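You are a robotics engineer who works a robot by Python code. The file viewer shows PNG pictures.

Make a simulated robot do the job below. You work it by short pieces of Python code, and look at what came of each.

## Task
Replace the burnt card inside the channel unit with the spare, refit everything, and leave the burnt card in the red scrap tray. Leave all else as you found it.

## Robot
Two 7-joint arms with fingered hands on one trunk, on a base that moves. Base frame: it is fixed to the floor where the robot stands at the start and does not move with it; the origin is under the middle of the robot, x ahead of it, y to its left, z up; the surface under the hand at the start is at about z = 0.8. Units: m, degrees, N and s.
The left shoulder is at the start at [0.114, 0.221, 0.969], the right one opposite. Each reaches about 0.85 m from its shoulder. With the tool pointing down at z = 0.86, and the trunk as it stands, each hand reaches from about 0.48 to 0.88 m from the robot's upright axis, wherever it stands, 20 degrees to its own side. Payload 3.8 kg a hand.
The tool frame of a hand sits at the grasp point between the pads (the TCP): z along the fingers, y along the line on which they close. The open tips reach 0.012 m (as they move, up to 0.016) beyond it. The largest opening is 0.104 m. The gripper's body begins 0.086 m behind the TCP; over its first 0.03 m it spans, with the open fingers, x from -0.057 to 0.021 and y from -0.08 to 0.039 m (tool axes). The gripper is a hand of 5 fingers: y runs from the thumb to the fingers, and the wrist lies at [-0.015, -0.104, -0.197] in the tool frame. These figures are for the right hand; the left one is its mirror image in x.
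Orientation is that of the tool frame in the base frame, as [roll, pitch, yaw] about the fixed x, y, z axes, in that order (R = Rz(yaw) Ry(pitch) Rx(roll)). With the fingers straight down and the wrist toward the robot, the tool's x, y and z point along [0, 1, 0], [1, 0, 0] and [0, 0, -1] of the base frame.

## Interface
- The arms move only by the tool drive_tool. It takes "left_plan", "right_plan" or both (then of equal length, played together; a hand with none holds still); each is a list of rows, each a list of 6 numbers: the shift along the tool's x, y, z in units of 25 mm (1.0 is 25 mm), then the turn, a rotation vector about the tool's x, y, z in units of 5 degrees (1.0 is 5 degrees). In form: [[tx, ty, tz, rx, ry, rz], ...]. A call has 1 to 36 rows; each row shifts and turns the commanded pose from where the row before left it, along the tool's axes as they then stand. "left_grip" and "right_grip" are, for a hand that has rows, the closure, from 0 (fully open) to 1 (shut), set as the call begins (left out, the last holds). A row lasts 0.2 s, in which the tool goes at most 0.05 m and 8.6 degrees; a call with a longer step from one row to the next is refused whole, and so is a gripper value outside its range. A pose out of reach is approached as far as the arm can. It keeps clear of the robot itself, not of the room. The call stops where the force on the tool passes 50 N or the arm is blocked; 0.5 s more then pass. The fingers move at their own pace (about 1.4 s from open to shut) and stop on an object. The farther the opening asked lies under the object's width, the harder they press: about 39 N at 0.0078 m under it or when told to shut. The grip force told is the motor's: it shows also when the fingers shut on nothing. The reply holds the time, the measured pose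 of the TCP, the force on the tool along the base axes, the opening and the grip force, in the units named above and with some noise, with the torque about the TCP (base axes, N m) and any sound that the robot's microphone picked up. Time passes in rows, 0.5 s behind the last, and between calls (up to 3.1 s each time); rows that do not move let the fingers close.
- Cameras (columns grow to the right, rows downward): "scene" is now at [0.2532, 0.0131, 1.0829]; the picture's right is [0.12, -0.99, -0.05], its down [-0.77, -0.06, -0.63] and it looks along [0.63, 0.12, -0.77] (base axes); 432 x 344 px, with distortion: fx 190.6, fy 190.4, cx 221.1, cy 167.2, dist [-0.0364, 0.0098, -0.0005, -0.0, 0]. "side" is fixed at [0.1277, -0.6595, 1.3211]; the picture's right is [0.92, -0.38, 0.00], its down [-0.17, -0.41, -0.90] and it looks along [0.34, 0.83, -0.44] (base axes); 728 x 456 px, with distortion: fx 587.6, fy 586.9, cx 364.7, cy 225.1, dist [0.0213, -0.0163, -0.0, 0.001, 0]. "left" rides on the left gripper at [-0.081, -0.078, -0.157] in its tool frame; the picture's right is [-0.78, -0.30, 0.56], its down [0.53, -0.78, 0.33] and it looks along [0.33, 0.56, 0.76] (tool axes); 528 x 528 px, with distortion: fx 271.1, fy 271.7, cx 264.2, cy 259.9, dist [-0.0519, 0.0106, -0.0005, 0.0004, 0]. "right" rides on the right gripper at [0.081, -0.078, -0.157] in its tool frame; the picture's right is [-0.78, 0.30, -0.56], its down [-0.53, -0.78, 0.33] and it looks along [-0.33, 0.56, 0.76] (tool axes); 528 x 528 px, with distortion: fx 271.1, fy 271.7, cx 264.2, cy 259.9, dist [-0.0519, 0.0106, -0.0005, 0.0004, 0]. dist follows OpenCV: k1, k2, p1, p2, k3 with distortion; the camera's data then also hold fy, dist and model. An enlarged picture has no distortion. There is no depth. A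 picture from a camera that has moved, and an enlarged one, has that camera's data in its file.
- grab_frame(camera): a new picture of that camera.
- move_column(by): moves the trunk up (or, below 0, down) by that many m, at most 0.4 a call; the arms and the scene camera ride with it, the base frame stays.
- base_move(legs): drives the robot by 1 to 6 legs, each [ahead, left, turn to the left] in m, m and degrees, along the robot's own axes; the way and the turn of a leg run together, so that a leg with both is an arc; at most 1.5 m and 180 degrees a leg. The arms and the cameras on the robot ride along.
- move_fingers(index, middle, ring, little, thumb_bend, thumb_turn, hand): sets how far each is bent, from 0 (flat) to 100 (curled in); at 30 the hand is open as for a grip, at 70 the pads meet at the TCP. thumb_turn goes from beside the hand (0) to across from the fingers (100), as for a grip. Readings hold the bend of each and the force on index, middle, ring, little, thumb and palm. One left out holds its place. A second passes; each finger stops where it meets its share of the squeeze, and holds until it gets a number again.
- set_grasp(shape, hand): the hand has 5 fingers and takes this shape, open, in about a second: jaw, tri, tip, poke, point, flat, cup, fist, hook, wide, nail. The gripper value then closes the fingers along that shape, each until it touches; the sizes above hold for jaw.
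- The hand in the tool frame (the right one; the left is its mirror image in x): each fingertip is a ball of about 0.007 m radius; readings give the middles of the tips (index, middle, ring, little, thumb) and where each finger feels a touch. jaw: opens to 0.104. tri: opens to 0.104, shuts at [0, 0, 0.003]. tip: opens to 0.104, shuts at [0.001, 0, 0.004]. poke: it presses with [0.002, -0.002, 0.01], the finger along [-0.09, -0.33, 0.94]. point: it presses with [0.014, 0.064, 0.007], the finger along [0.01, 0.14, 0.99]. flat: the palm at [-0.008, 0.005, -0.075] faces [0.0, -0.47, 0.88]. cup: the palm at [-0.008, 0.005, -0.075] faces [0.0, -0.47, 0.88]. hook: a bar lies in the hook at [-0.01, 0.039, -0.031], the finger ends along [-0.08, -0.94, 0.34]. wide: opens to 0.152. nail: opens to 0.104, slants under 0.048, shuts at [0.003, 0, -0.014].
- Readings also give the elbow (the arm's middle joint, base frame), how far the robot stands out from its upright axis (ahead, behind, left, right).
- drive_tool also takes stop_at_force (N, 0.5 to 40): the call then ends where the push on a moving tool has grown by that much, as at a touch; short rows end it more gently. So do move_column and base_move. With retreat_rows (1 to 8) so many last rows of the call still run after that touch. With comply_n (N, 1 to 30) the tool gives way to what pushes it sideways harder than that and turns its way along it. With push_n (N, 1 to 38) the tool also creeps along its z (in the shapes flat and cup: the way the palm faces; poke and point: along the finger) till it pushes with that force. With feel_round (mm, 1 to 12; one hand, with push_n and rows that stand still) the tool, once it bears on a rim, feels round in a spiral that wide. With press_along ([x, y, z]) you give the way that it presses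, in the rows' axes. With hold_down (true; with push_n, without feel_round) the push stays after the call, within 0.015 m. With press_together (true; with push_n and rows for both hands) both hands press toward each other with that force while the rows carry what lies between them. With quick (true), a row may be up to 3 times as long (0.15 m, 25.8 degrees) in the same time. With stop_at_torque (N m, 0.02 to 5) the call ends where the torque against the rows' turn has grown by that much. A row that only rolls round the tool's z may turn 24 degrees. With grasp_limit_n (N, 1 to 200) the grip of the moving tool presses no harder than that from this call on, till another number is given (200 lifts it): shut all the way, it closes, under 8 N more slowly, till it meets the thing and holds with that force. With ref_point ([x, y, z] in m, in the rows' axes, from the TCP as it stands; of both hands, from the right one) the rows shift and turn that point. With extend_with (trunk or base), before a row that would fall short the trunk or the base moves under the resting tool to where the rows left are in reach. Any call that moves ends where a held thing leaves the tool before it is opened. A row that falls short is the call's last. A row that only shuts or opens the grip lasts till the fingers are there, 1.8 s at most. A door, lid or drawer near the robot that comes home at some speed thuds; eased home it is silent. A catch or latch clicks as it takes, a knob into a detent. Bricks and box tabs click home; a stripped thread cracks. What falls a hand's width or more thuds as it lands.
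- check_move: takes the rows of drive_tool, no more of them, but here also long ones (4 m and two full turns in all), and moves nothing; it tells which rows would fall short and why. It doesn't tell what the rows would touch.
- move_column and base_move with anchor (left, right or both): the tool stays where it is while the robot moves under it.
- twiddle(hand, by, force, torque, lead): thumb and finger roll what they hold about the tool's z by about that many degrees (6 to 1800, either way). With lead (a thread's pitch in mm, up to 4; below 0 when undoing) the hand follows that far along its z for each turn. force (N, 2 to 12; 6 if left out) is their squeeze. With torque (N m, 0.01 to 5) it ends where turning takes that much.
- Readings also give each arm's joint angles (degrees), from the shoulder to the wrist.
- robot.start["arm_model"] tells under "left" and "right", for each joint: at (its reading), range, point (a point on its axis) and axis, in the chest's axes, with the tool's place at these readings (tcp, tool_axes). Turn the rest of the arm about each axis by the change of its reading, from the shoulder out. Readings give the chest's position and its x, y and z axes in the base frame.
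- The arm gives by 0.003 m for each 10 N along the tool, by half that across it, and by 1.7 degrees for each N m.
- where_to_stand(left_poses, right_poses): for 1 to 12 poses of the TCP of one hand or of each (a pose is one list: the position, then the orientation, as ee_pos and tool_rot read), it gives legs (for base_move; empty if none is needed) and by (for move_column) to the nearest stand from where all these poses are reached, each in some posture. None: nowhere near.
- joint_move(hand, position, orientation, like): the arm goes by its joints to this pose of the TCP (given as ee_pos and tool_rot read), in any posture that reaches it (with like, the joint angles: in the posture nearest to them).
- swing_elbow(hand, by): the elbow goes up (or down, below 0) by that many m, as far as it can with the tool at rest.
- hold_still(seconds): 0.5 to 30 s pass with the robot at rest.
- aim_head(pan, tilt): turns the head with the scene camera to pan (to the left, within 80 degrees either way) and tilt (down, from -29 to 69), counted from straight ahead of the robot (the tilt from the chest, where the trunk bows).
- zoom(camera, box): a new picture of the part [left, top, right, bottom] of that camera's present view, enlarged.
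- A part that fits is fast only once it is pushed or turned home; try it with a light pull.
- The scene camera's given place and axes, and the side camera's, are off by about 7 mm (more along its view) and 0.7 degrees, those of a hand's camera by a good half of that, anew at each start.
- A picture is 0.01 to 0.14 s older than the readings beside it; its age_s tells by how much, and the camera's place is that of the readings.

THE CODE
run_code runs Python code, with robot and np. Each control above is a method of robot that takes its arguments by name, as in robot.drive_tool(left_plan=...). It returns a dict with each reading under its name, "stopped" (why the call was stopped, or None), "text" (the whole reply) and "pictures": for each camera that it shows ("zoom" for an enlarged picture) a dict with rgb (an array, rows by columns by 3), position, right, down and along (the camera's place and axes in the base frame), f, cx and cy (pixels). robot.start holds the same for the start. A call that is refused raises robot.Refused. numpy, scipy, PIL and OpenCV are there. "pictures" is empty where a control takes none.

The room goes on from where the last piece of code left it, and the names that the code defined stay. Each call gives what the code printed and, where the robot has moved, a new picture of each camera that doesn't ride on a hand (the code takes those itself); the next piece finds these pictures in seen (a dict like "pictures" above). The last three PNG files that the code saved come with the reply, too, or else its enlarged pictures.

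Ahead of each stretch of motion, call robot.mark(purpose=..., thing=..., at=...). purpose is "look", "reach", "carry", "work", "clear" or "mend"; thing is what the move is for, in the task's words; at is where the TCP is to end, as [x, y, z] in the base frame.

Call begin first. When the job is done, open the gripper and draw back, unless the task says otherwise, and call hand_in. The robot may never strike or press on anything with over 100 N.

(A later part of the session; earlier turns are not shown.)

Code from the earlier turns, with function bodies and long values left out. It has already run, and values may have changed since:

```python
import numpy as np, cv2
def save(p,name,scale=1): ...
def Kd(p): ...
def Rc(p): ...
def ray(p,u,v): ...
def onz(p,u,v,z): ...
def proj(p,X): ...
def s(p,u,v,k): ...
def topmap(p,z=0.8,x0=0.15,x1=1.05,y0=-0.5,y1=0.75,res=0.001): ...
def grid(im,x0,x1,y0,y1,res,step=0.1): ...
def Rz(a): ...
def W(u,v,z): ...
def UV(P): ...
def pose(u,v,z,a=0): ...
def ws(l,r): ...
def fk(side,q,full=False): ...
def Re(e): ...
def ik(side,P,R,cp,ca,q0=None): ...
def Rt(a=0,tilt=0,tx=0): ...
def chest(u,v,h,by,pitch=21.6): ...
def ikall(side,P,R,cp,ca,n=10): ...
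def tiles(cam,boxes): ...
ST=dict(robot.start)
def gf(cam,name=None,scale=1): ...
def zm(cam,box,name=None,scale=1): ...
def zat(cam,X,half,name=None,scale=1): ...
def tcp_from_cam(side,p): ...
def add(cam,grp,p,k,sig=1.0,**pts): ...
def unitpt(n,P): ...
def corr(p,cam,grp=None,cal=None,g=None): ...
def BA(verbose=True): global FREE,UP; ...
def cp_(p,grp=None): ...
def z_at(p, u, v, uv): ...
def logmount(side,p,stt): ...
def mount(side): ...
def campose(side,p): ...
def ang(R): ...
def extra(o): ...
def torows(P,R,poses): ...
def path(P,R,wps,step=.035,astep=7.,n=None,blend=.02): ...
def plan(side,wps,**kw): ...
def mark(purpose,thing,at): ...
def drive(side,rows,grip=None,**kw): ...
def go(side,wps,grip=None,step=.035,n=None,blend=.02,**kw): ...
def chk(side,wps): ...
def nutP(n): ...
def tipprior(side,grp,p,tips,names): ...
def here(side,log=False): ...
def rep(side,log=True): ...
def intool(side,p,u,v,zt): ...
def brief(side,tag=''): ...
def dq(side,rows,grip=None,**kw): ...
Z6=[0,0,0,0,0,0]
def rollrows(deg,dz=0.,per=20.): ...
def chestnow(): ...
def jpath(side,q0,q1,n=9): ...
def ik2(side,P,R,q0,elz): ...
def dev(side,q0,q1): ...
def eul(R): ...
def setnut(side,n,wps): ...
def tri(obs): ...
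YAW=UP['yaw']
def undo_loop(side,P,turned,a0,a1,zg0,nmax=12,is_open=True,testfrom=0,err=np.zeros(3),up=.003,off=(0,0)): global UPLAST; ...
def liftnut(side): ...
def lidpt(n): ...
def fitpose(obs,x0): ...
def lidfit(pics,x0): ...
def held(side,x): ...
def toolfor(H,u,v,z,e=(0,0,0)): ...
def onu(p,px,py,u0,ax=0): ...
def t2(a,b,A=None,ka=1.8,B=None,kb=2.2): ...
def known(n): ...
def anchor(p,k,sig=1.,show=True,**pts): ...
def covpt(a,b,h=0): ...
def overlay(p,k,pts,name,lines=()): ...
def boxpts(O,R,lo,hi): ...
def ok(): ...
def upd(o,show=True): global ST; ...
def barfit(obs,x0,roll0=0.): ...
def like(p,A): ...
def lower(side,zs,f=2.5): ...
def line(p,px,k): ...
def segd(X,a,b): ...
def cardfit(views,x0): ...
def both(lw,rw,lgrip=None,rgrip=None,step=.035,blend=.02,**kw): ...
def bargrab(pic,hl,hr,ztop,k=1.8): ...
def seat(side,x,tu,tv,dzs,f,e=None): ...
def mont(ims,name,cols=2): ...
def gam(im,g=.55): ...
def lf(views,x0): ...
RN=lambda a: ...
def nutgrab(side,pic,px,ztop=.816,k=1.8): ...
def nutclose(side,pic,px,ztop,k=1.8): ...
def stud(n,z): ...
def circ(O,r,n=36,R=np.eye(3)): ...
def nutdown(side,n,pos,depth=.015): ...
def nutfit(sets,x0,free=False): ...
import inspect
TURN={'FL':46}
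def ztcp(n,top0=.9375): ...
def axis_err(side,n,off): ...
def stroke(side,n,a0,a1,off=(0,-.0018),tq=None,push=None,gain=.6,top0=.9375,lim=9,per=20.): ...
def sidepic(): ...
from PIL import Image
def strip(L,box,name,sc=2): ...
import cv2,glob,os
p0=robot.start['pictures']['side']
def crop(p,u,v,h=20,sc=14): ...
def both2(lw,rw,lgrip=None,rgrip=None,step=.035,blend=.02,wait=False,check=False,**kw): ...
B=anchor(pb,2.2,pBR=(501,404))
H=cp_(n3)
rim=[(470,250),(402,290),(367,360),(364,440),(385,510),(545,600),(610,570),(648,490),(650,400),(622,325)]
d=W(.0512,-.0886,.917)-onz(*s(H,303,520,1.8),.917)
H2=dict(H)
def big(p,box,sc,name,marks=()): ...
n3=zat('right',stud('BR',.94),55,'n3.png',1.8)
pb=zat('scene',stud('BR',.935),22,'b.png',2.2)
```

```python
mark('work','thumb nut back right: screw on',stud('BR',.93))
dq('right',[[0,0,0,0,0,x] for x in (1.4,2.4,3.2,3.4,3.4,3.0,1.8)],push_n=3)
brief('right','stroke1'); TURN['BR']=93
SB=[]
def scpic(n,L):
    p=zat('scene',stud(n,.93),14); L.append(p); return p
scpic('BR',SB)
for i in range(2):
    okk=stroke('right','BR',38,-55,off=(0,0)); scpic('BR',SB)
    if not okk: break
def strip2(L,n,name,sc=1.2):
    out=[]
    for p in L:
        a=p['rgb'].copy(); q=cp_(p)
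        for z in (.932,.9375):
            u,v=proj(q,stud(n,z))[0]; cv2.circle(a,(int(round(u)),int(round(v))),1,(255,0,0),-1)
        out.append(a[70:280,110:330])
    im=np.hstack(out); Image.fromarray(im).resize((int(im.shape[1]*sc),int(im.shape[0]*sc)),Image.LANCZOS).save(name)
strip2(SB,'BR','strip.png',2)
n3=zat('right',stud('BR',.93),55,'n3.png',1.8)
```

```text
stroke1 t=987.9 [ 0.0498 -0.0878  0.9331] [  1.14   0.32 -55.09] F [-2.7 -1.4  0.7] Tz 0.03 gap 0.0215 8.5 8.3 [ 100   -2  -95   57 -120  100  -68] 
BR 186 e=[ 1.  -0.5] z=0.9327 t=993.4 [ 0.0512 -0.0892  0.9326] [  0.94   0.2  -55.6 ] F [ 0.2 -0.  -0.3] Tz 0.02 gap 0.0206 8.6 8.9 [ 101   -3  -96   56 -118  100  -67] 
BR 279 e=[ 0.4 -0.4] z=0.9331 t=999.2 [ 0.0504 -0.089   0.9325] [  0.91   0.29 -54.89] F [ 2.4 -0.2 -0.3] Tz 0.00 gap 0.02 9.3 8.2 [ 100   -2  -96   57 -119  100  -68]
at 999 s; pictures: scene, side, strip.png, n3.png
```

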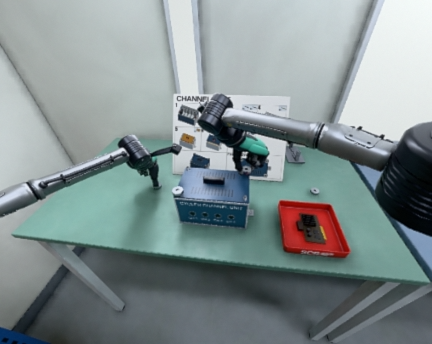

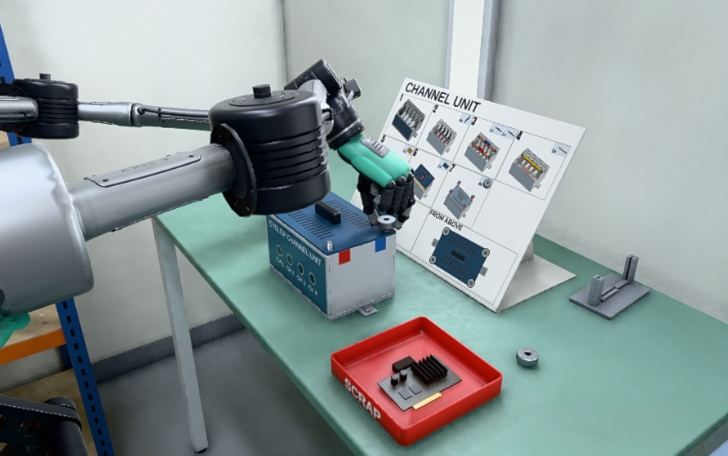

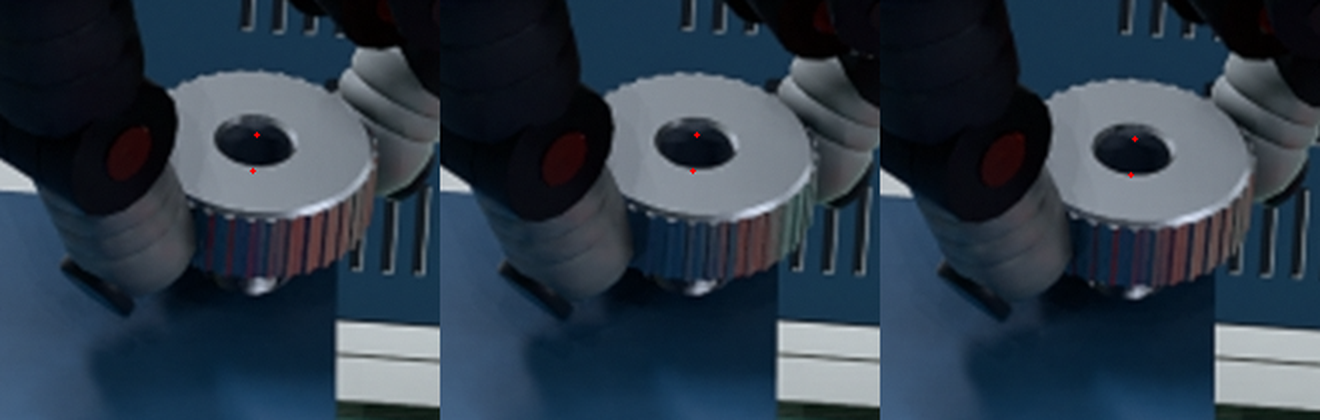

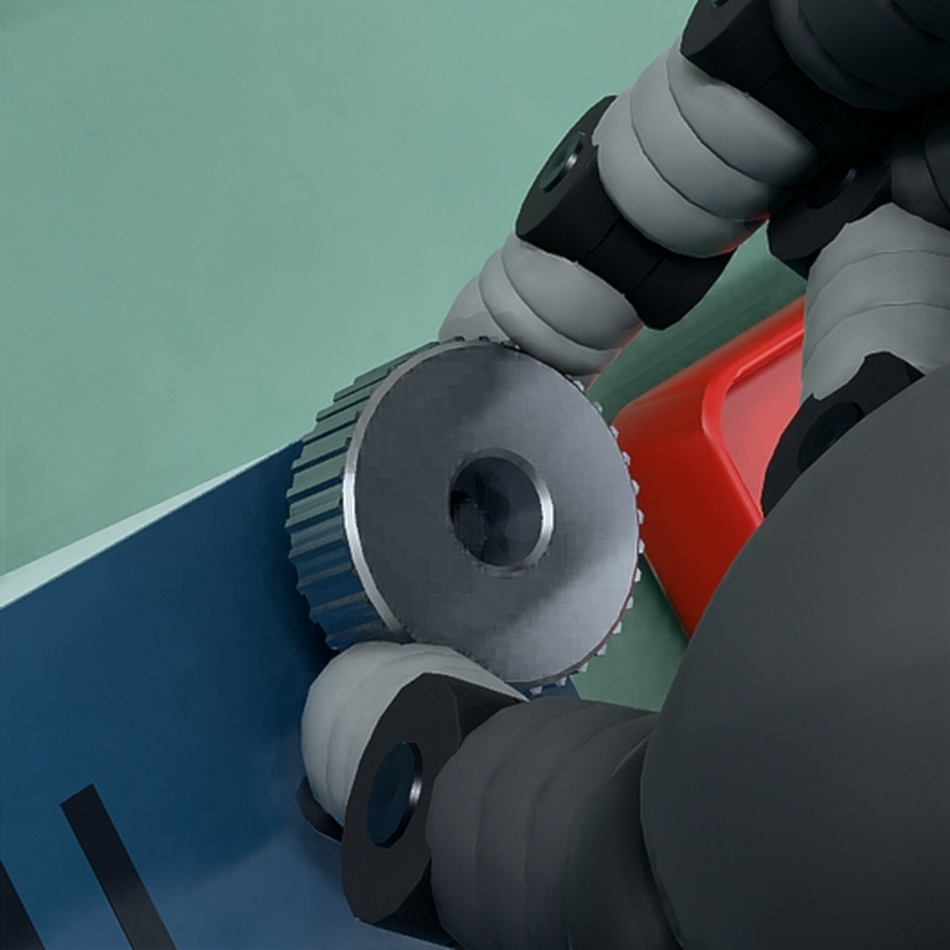

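```python
SS=[]
def sdpic(n,L): p=zat('side',stud(n,.93),30); L.append(p['rgb']); return p
sdpic('BR',SS)
for i in range(12):
    okk=stroke('right','BR',38,-55,off=(0,0)); sdpic('BR',SS)
    if not okk or abs(ST['right_ft_torque'][2])>.12: break
strip(SS[::3],(270,160,460,330),'strip.png',1.5)
n3=zat('right',stud('BR',.93),55,'n3.png',1.8)
```

```text
BR 373 e=[-1.1 -1.4] z=0.9338 t=1004.8 [ 0.0512 -0.0888  0.933 ] [  0.92   0.13 -54.71] F [ 2.3 -1.6  0. ] Tz 0.05 gap 0.0182 10.2 8.0 [ 101   -2  -97   56 -118   99  -68] 
BR 465 e=[-1.5 -0.5] z=0.9335 t=1010.5 [ 0.0522 -0.0887  0.9323] [  1.13   0.04 -54.85] F [ 1.  -1.7  0.4] Tz 0.02 gap 0.0198 9.9 7.9 [ 102   -2  -98   56 -117   99  -67] 
BR 559 e=[ 0.2 -1.5] z=0.9336 t=1016.5 [ 0.0514 -0.0873  0.9328] [  1.13   0.15 -55.38] F [ 2.2 -0.1  1.1] Tz 0.03 gap 0.0203 9.9 7.9 [ 101   -3  -98   56 -117   99  -67] 
BR 652 e=[1.6 0. ] z=0.9328 t=1022.4 [ 0.05   -0.088   0.9328] [  1.17   0.02 -55.1 ] F [3.2 1.  1.6] Tz 0.02 gap 0.0218 8.8 7.7 [ 102   -2  -99   57 -117   99  -67] 
BR 745 e=[ 0.2 -0.7] z=0.9340 t=1028.5 [ 0.0502 -0.089   0.9328] [  1.1    0.12 -54.57] F [-0.1 -0.1  0. ] Tz 0.03 gap 0.0212 8.7 8.1 [ 100   -2  -97   57 -119   99  -68] 
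BR 838 e=[-0.5 -0.9] z=0.9333 t=1034.3 [ 0.0514 -0.0881  0.9325] [  1.37  -0.12 -55.39] F [ 0.5 -1.9  0. ] Tz 0.01 gap 0.0206 9.7 8.1 [ 101   -3  -98   56 -118   99  -67] 
BR 931 e=[-0.8 -0.3] z=0.9315 t=1039.8 [ 0.0514 -0.0887  0.9306] [  1.16  -0.01 -54.71] F [-2.3 -0.3  0. ] Tz 0.04 gap 0.0232 6.9 8.0 [ 101   -3  -99   56 -117   98  -67] 
BR 1024 e=[-1.4 -0.3] z=0.9314 t=1046.2 [ 0.052  -0.0871  0.932 ] [  1.08  -0.04 -55.06] F [-1.2 -1.5  0.3] Tz 0.04 gap 0.0199 8.7 8.7 [ 102   -3  -99   56 -116   99  -67] 
BR 1117 e=[-0.2 -0.5] z=0.9296 t=1052.2 [ 0.051  -0.0889  0.9294] [  0.86  -0.03 -55.13] F [ 1.5  0.1 -0.6] Tz 0.01 gap 0.0216 8.3 8.0 [ 101   -2  -98   57 -118   99  -67] 
BR 1210 e=[-0.9  0.1] z=0.9317 t=1058.0 [ 0.0515 -0.0897  0.9311] [  1.22   0.16 -54.96] F [1.4 0.5 1.3] Tz 0.05 gap 0.0194 9.2 7.9 [ 102   -2  -98   57 -117   99  -67] 
BR 1303 e=[ 0.1 -0.9] z=0.9317 t=1064.0 [ 0.0516 -0.0888  0.9309] [  1.     0.   -54.92] F [ 1.2 -1.5  0.9] Tz 0.04 gap 0.0203 9.7 7.6 [ 102   -3  -99   56 -116   98  -67] 
BR 1397 e=[-0.4 -1.6] z=0.9309 t=1069.8 [ 0.0509 -0.0881  0.9301] [  1.11   0.   -55.08] F [ 2.9 -1.2  1.5] Tz 0.00 gap 0.0207 10.3 8.0 [ 100   -2  -97   56 -119   99  -67]
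at 1070 s; pictures: scene, side, strip.png, n3.png
```

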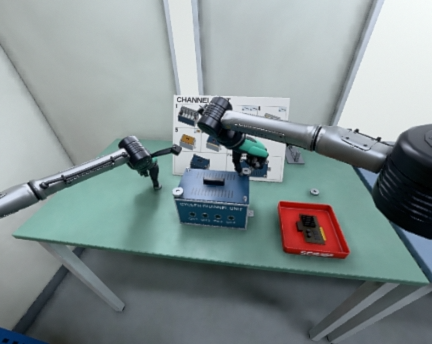

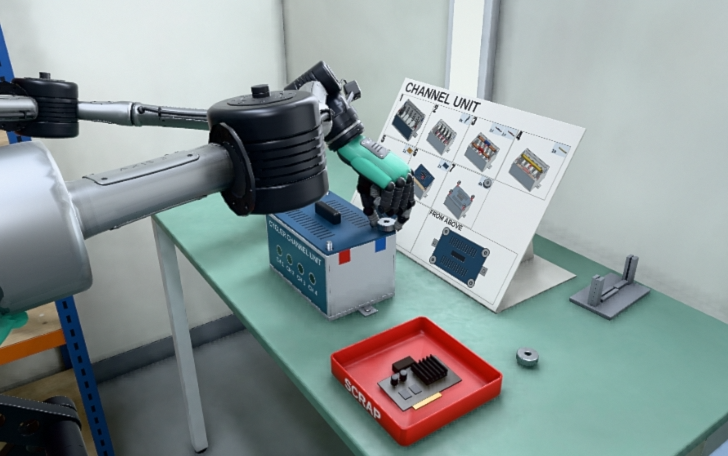

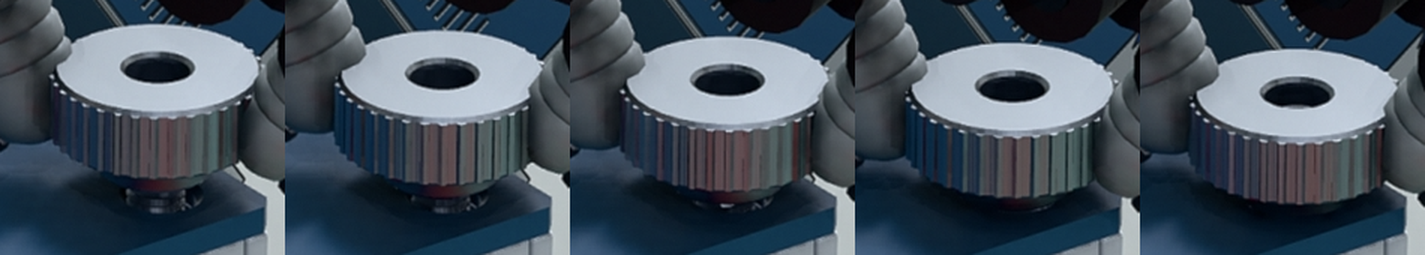

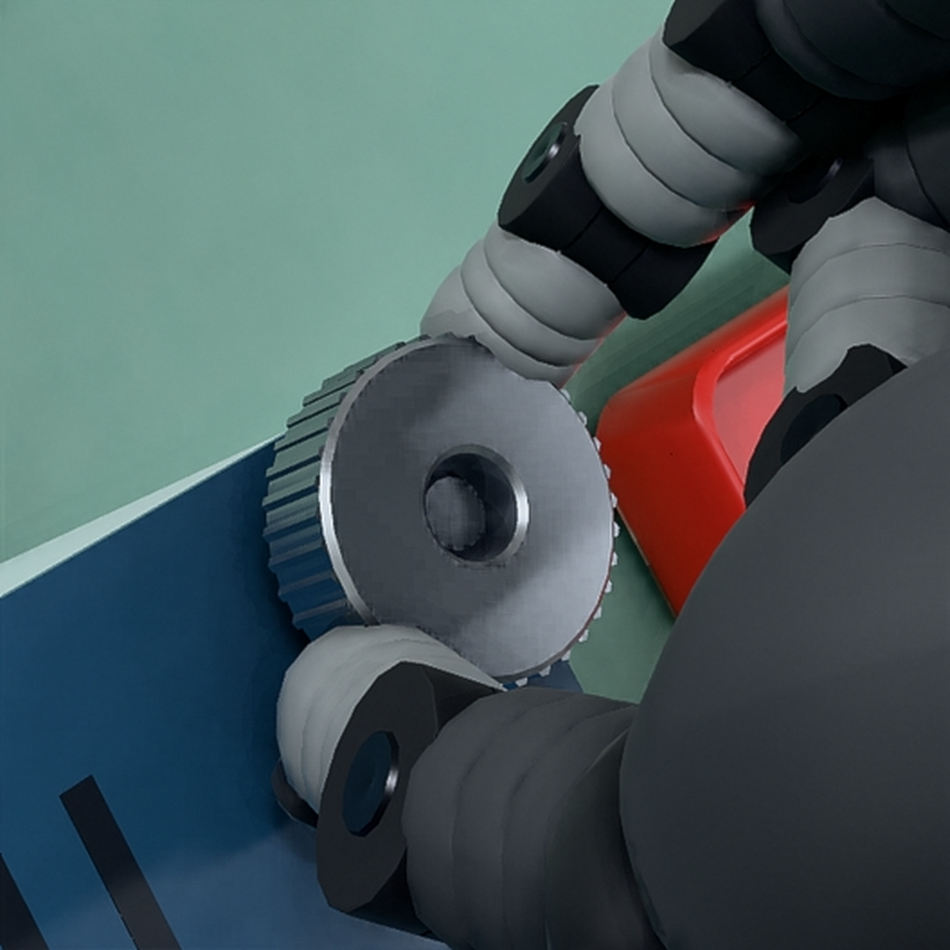

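```python
for i in range(4):
    okk=stroke('right','BR',38,-55,off=(0,0),tq=.19,per=14.,lim=14); sdpic('BR',SS)
    if not okk or abs(ST['right_ft_torque'][2])>.12: break
print(ST['right_touch'],ST['right_ft_torque'])
strip(SS[-4:],(270,160,460,330),'strip.png',1.8)
n3=zat('right',stud('BR',.93),55,'n3.png',1.8)
```

```text
BR 1490 e=[ 0.2 -0.7] z=0.9286 t=1076.3 [ 0.051  -0.0882  0.9292] [  0.73   0.18 -55.26] F [ 1.4 -1.9  0.1] Tz 0.04 gap 0.0209 14.3 11.4 [ 100   -3  -98   56 -118   99  -67] 
  >> stopped in row 9 (right hand): the torque grew by the amount asked; the commanded pose is now the measured one
BR 1582 e=[ 0.2 -1.5] z=0.9300 t=1082.7 [ 0.0521 -0.0877  0.9298] [  1.25   0.11 -53.55] F [ 3.2  0.4 -0.1] Tz 0.21 gap 0.0172 17.5 15.8 [ 101   -2  -98   57 -118   98  -68] stopped in row 9 (right hand): the torque grew by the amount asked; the commanded pose is now the measured one
[[-0.0001, 0.0111, 0.0043], None, None, None, [-0.0029, -0.014, 0.0031]] [-0.01, -0.05, 0.21]
at 1083 s; pictures: scene, side, strip.png, n3.png
```

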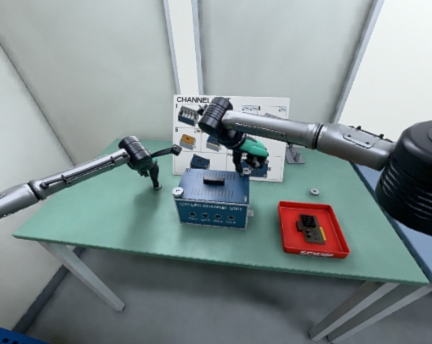

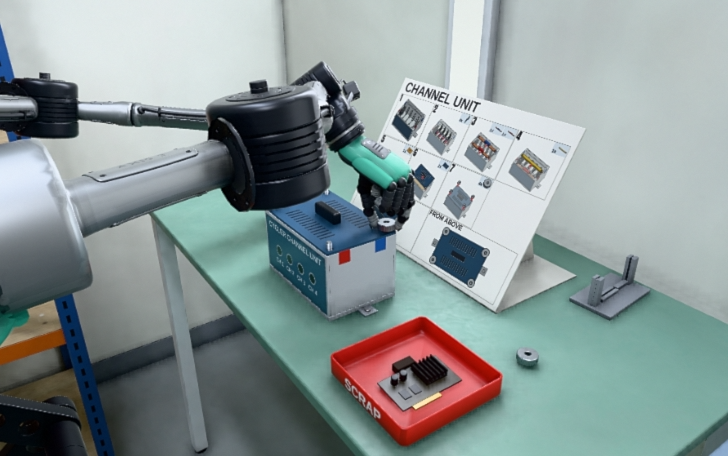

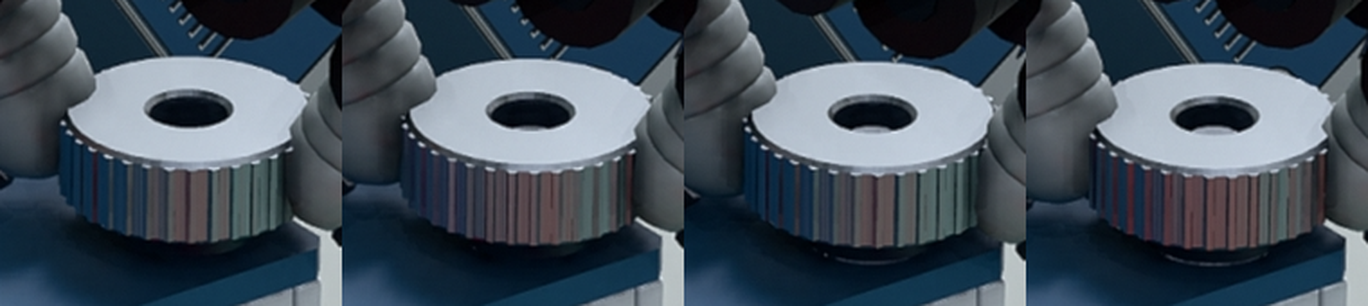

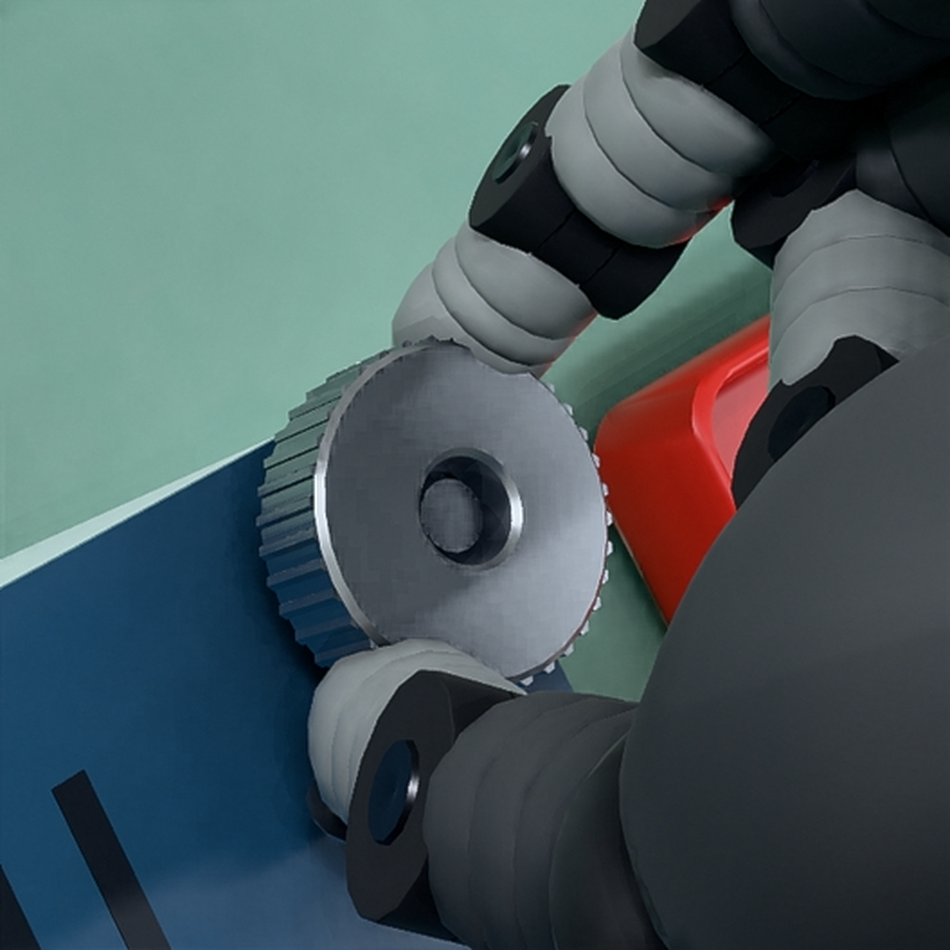

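```python
p1=gf('side'); u,v=proj(p0,stud('BR',.93))[0]
im=np.hstack([crop(p0,u,v),crop(p1,u,v)])
for y in range(0,im.shape[0],28): im[y,::4]=[255,255,0]
Image.fromarray(im).save('cmp.png')
pl1=zat('left',W(.075,.221,.817),60,'a.png',1.8); brief('left')
Pr,Rr=here('right')
rw=[(Pr+[0,0,.035],RN(-50)),(W(.075,-.22,.965),RN(-15)),(W(.105,-.32,.90),RN(8)),(W(.108,-.330,.833),RN(10))]
print(robot.check_move(right_plan=torows(Pr,Rr,path(Pr,Rr,rw)))['text'])
```

```text
t=1082.7 [0.0793 0.2209 0.8338] [ 0.02 -1.33 24.33] F [-0.2  0.4  0.1] Tz -0.02 gap 0.0423 0.0 0.0 [ 75  51 -76  84  42 -64  65] stopped in row 9 (right hand): the torque grew by the amount asked; the commanded pose is now the measured one
every row is in reach
right fingertips at the last pose, as now bent (base frame): [[0.582, -0.149, 0.83], [0.568, -0.165, 0.892], [0.572, -0.181, 0.899], [0.574, -0.193, 0.904], [0.551, -0.167, 0.83]]
at 1083 s; pictures: scene, side, cmp.png, a.png
```

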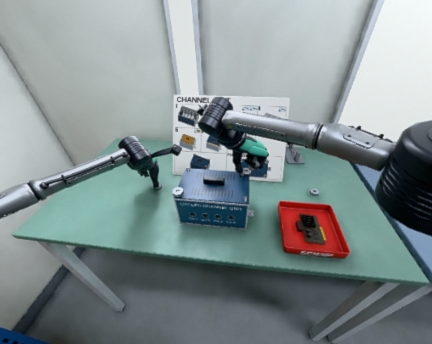

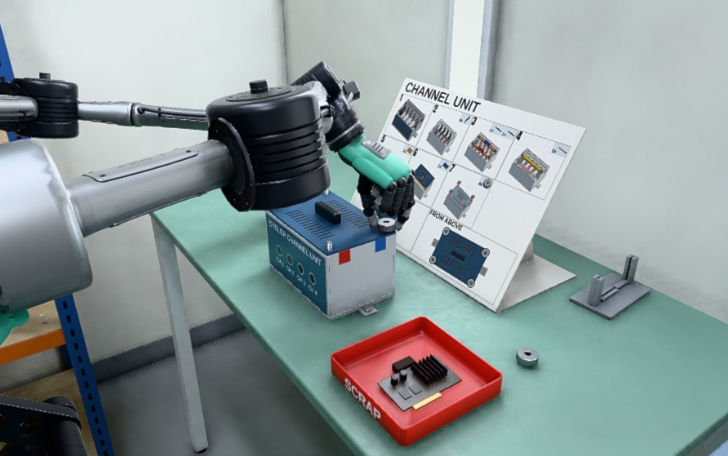

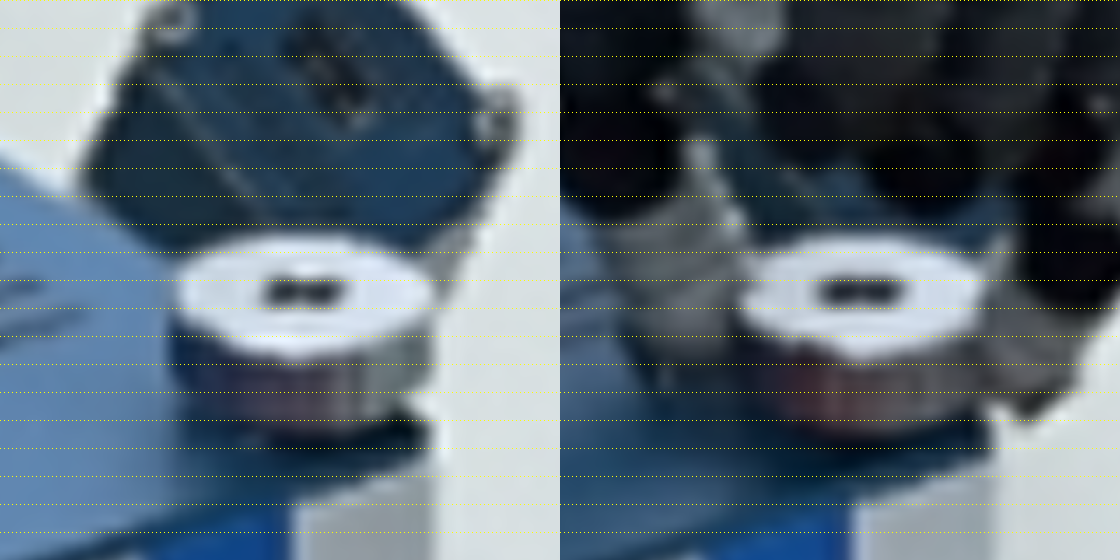

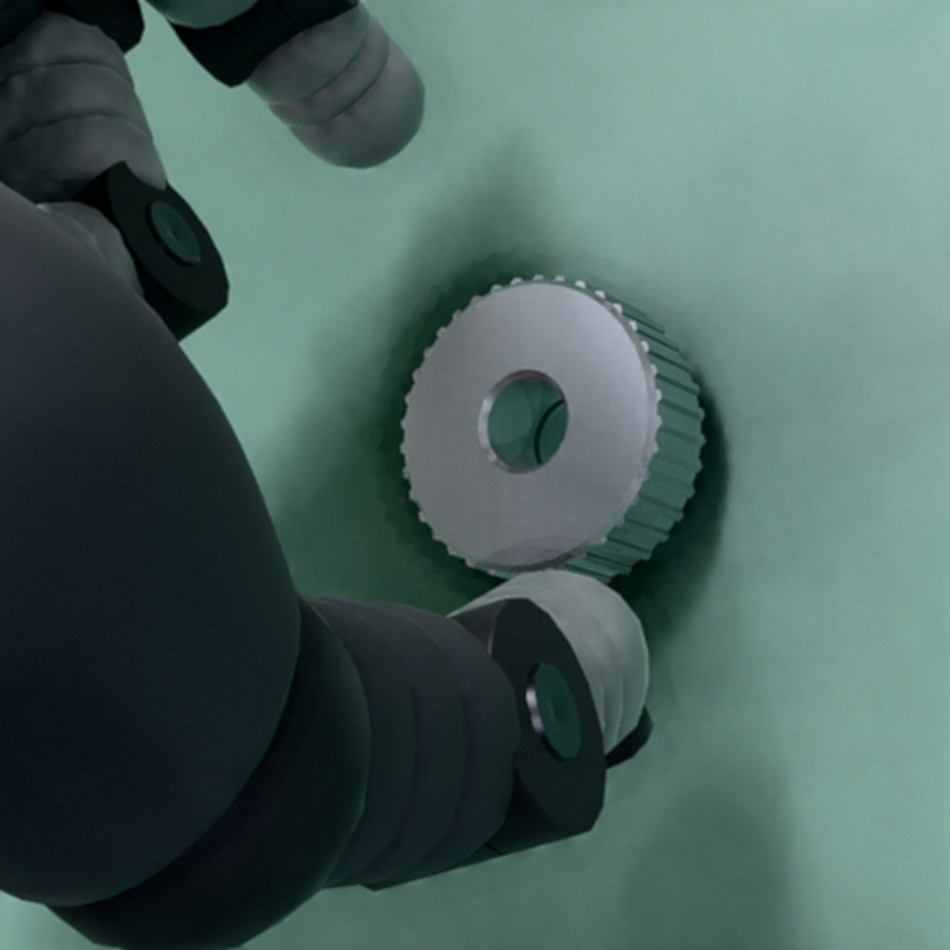

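```python
Pl,Rl=here('left'); Pc,_=campose('left',pl1)
m=onz(*s(cp_(pl1),523,421,1.8),.8178); d=m-Pc; d[2]=.8178-.003-Pl[2]; print(UV(m),np.round(Rz(YAW).T@d*1e3,1))
d[:2]+=(Rl@np.array([0,.001,0]))[:2]
lw=[(Pl+np.r_[d[:2],d[2]*.4],Rl),(Pl+d,Rl)]
mark('reach','thumb nuts back left and front right',Pl+d)
both2(lw,rw,lgrip=.58,rgrip=.58,wait=True,blend=.015)
brief('left');brief('right')
n1=zat('left',m,50,'n1.png',1.8)
pr1=zat('right',W(.108,-.33,.817),60,'c.png',1.8)
```

```text
[0.0749 0.221  0.8178] [ -3.6  -0.1 -19. ]
  >> left joints allow a turn about the tool's z of: [100.0, -80.0] | right joints allow a turn about the tool's z of: [100.0, -10.0]
left t=1087.0 at [0.0759 0.2214 0.8144] read- [-0.  -0.7  0.1] fk- [ 0.7 -1.4  1.4] att [ 0.01 -1.38 24.29] F [ 0.6  0.1 -0.5] T [0.   0.02 0.  ] gap 0.0423 0.1 [0.0, 0.1, 0.1, 0.0, 0.1, 0.0] q [ 73  51 -76  83  40 -62  66] stop None
right t=1087.0 at [ 0.1063 -0.3308  0.8334] read- [-0.4 -0.4  0.9] fk- [ 0.1 -0.4  0.6] att [-0.05 -0.78 10.01] F [ 0.3  0.1 -0.8] T [-0.01  0.    0.03] gap 0.044 0.1 [0.0, 0.1, 0.0, 0.0, 0.0, 0.1] q [  92   44 -100   75 -110   41 -148] stop None
 t=1087.0 [0.0759 0.2214 0.8144] [ 0.01 -1.38 24.29] F [ 0.6  0.1 -0.5] Tz 0.00 gap 0.0423 0.0 0.1 [ 73  51 -76  83  40 -62  66] 
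 t=1087.0 [ 0.1063 -0.3308  0.8334] [-0.05 -0.78 10.01] F [ 0.3  0.1 -0.8] Tz 0.03 gap 0.044 0.0 0.0 [  92   44 -100   75 -110   41 -148]
at 1087 s; pictures: scene, side, n1.png, c.png
```

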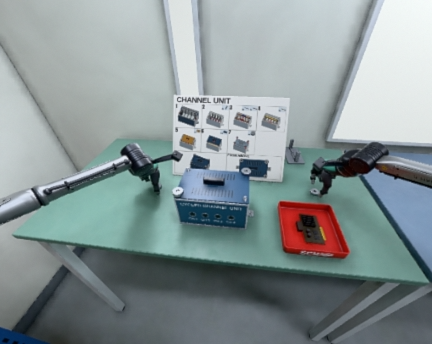

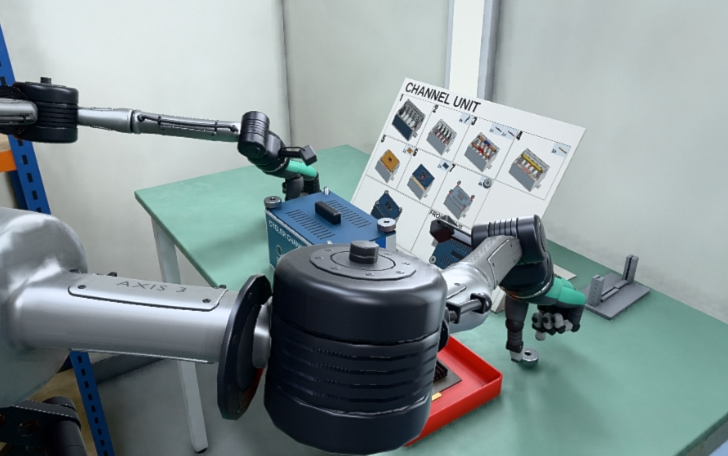

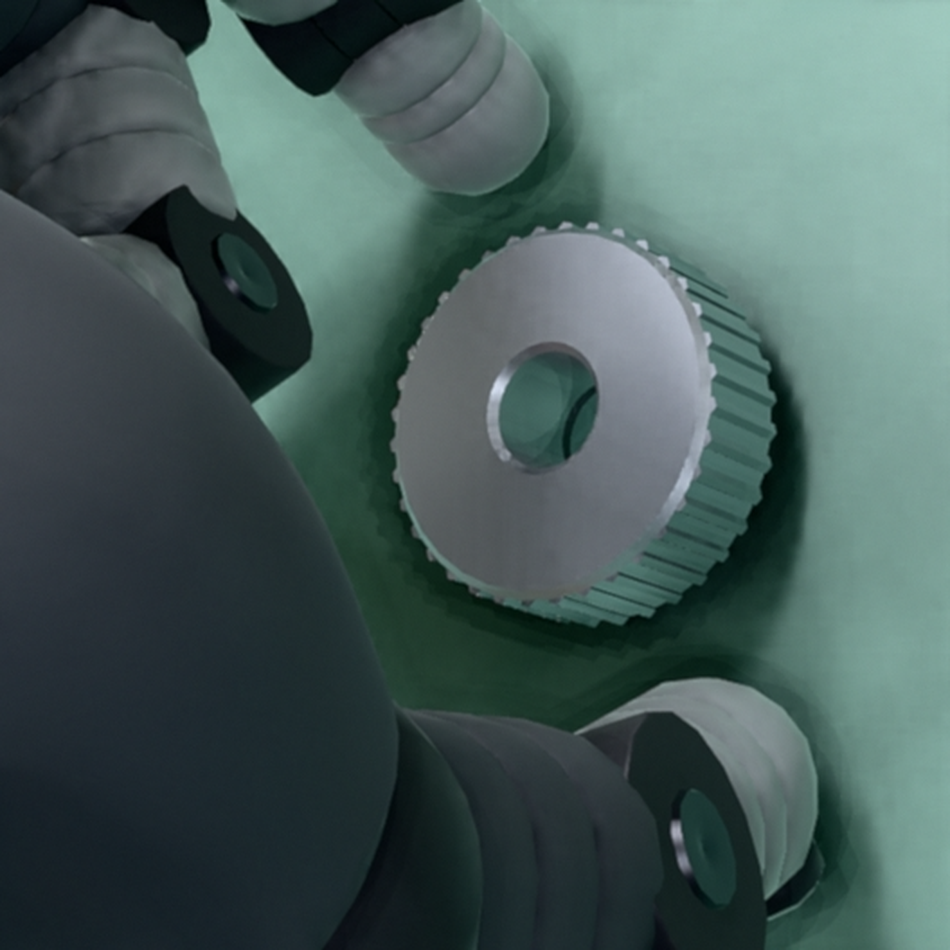

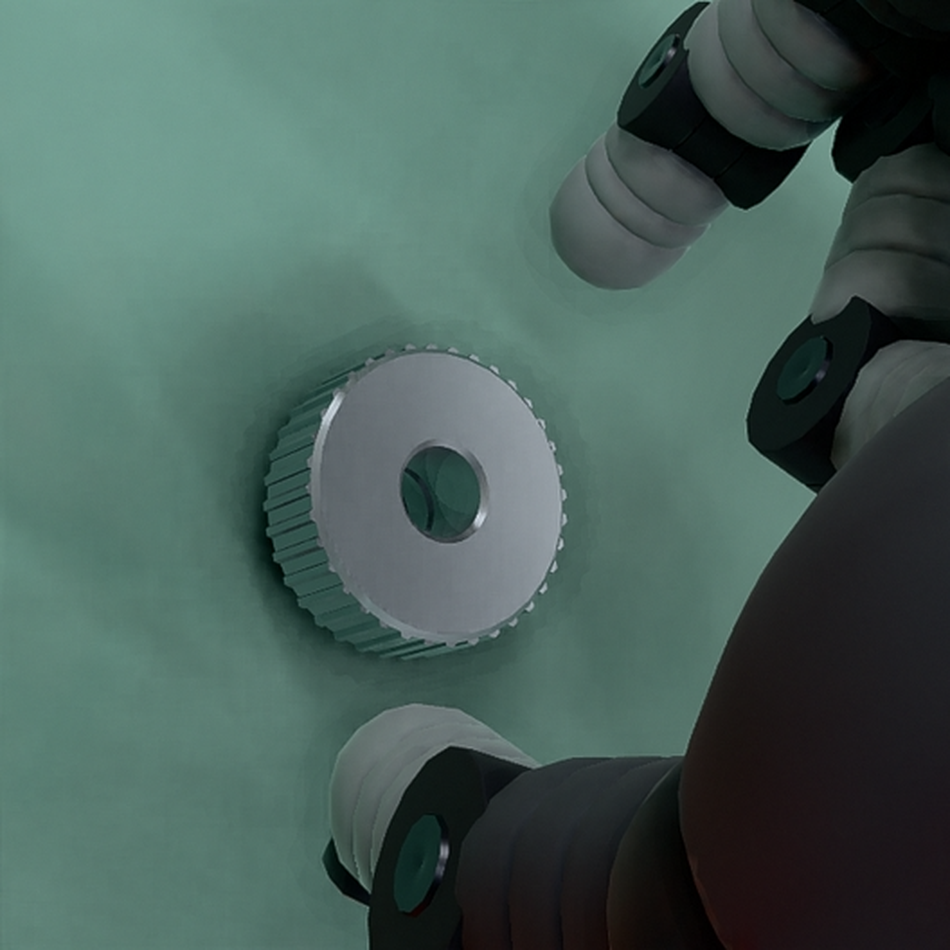

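```python
for zt in (-.002,-.003,-.004):
    c=intool('left',*s(n1,543,407,1.8),zt); print(zt,np.round(c*1e3,1),np.linalg.norm(intool('left',*s(n1,568,227,1.8),zt)-intool('left',*s(n1,530,601,1.8),zt)))
print(ST['left_fingertips'])
c=intool('left',*s(n1,543,407,1.8),-.003)
assert abs(c[0])<.0018
dq('left',[Z6],grip=1,grasp_limit_n=9); brief('left','grip'); print(ST.get('left_touch'))
n2=zat('left',here('left')[0],50,'n2.png',1.8)
```

```text
-0.002 [ 0.1 -0.4 -2. ] 0.02789385173991912
-0.003 [-0.4 -0.9 -3. ] 0.0277151778906912
-0.004 [-0.9 -1.4 -4. ] 0.02753650404146326
[[-0.0003, 0.0293, 0.0038], [0.0081, -0.0039, -0.047], [0.026, -0.0064, -0.0562], [0.0355, -0.0086, -0.0625], [-0.0002, -0.0304, 0.0021]]
grip t=1088.6 [0.0758 0.2214 0.8141] [ 0.02 -1.32 24.3 ] F [-0.9  0.5  0.3] Tz -0.01 gap 0.0221 9.2 9.2 [ 73  51 -76  83  40 -62  66] 
[[-0.0015, 0.0123, 0.0044], None, None, None, [0.0005, -0.014, 0.0035]]
at 1089 s; pictures: scene, side, n2.png
```

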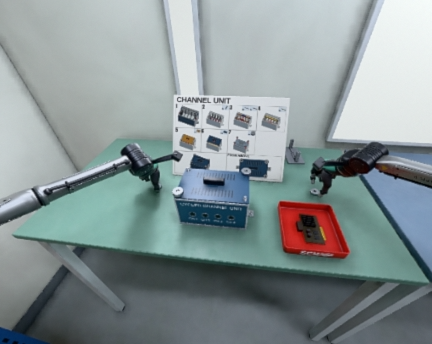

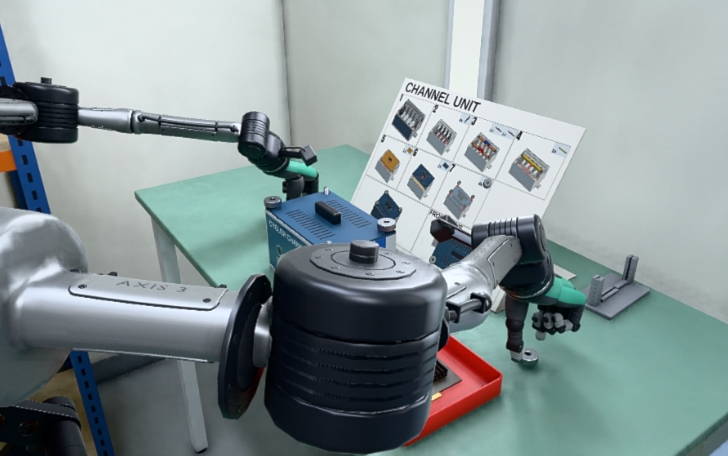

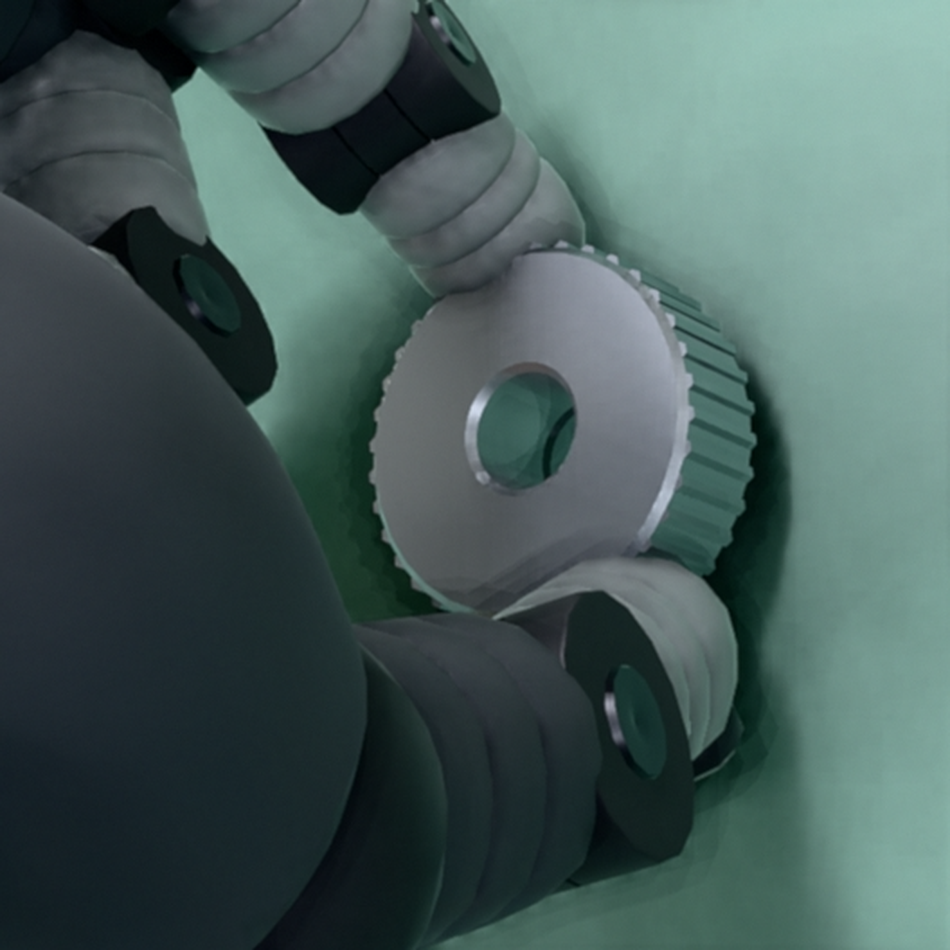

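```python
P,R=here('left'); R25=RN(25)
tgt=stud('BL',.9475)+R25@np.array([.0004,.001,0])
wps=[(P+[0,0,.05],R25),(W(.068,.18,.957),R25),(W(.054,.105,.961),R25),(tgt,R25)]
print(robot.check_move(left_plan=torows(P,R,wps+[(stud('BL',.93),R25),(stud('BL',.93),RN(-30)),(stud('BL',.93),RN(-85))]))['text'])
mark('carry','thumb nut back left',tgt)
go('left',wps,grip=1,step=.03)
brief('left','over')
n3=zat('left',stud('BL',.94),55,'n3.png',1.8)
pb=zat('scene',stud('BL',.935),22,'b.png',2.2)
pa=zat('side',stud('BL',.935),30,'a.png',1.5)
```

```text
every row is in reach
left fingertips at the last pose, as now bent (base frame): [[0.429, 0.226, 0.927], [0.432, 0.248, 0.983], [0.447, 0.257, 0.991], [0.457, 0.261, 0.997], [0.42, 0.261, 0.927]]
  >> left_touch: [[-0.0019, 0.0123, 0.0039], -, -, -, [0.0006, -0.0142, 0.0025]] | left joints allow a turn about the tool's z of: [140.0, -100.0]
left t=1091.0 at [0.0526 0.0902 0.9487] read- [ 0.  -0.3  0.2] fk- [ 0.4 -0.8  1.1] att [ 0.21 -1.01 24.89] F [ 0.2  0.3 -0.1] T [-0.05  0.    0.03] gap 0.0206 8.7 [8.6, 0.0, 0.0, 0.0, 8.6, 0.0] q [ 85  41 -73  95  44 -89  74] stop None
over t=1091.0 [0.0526 0.0902 0.9487] [ 0.21 -1.01 24.89] F [ 0.2  0.3 -0.1] Tz 0.03 gap 0.0206 8.6 8.6 [ 85  41 -73  95  44 -89  74]
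at 1091 s; pictures: scene, side, n3.png, b.png, a.png
```

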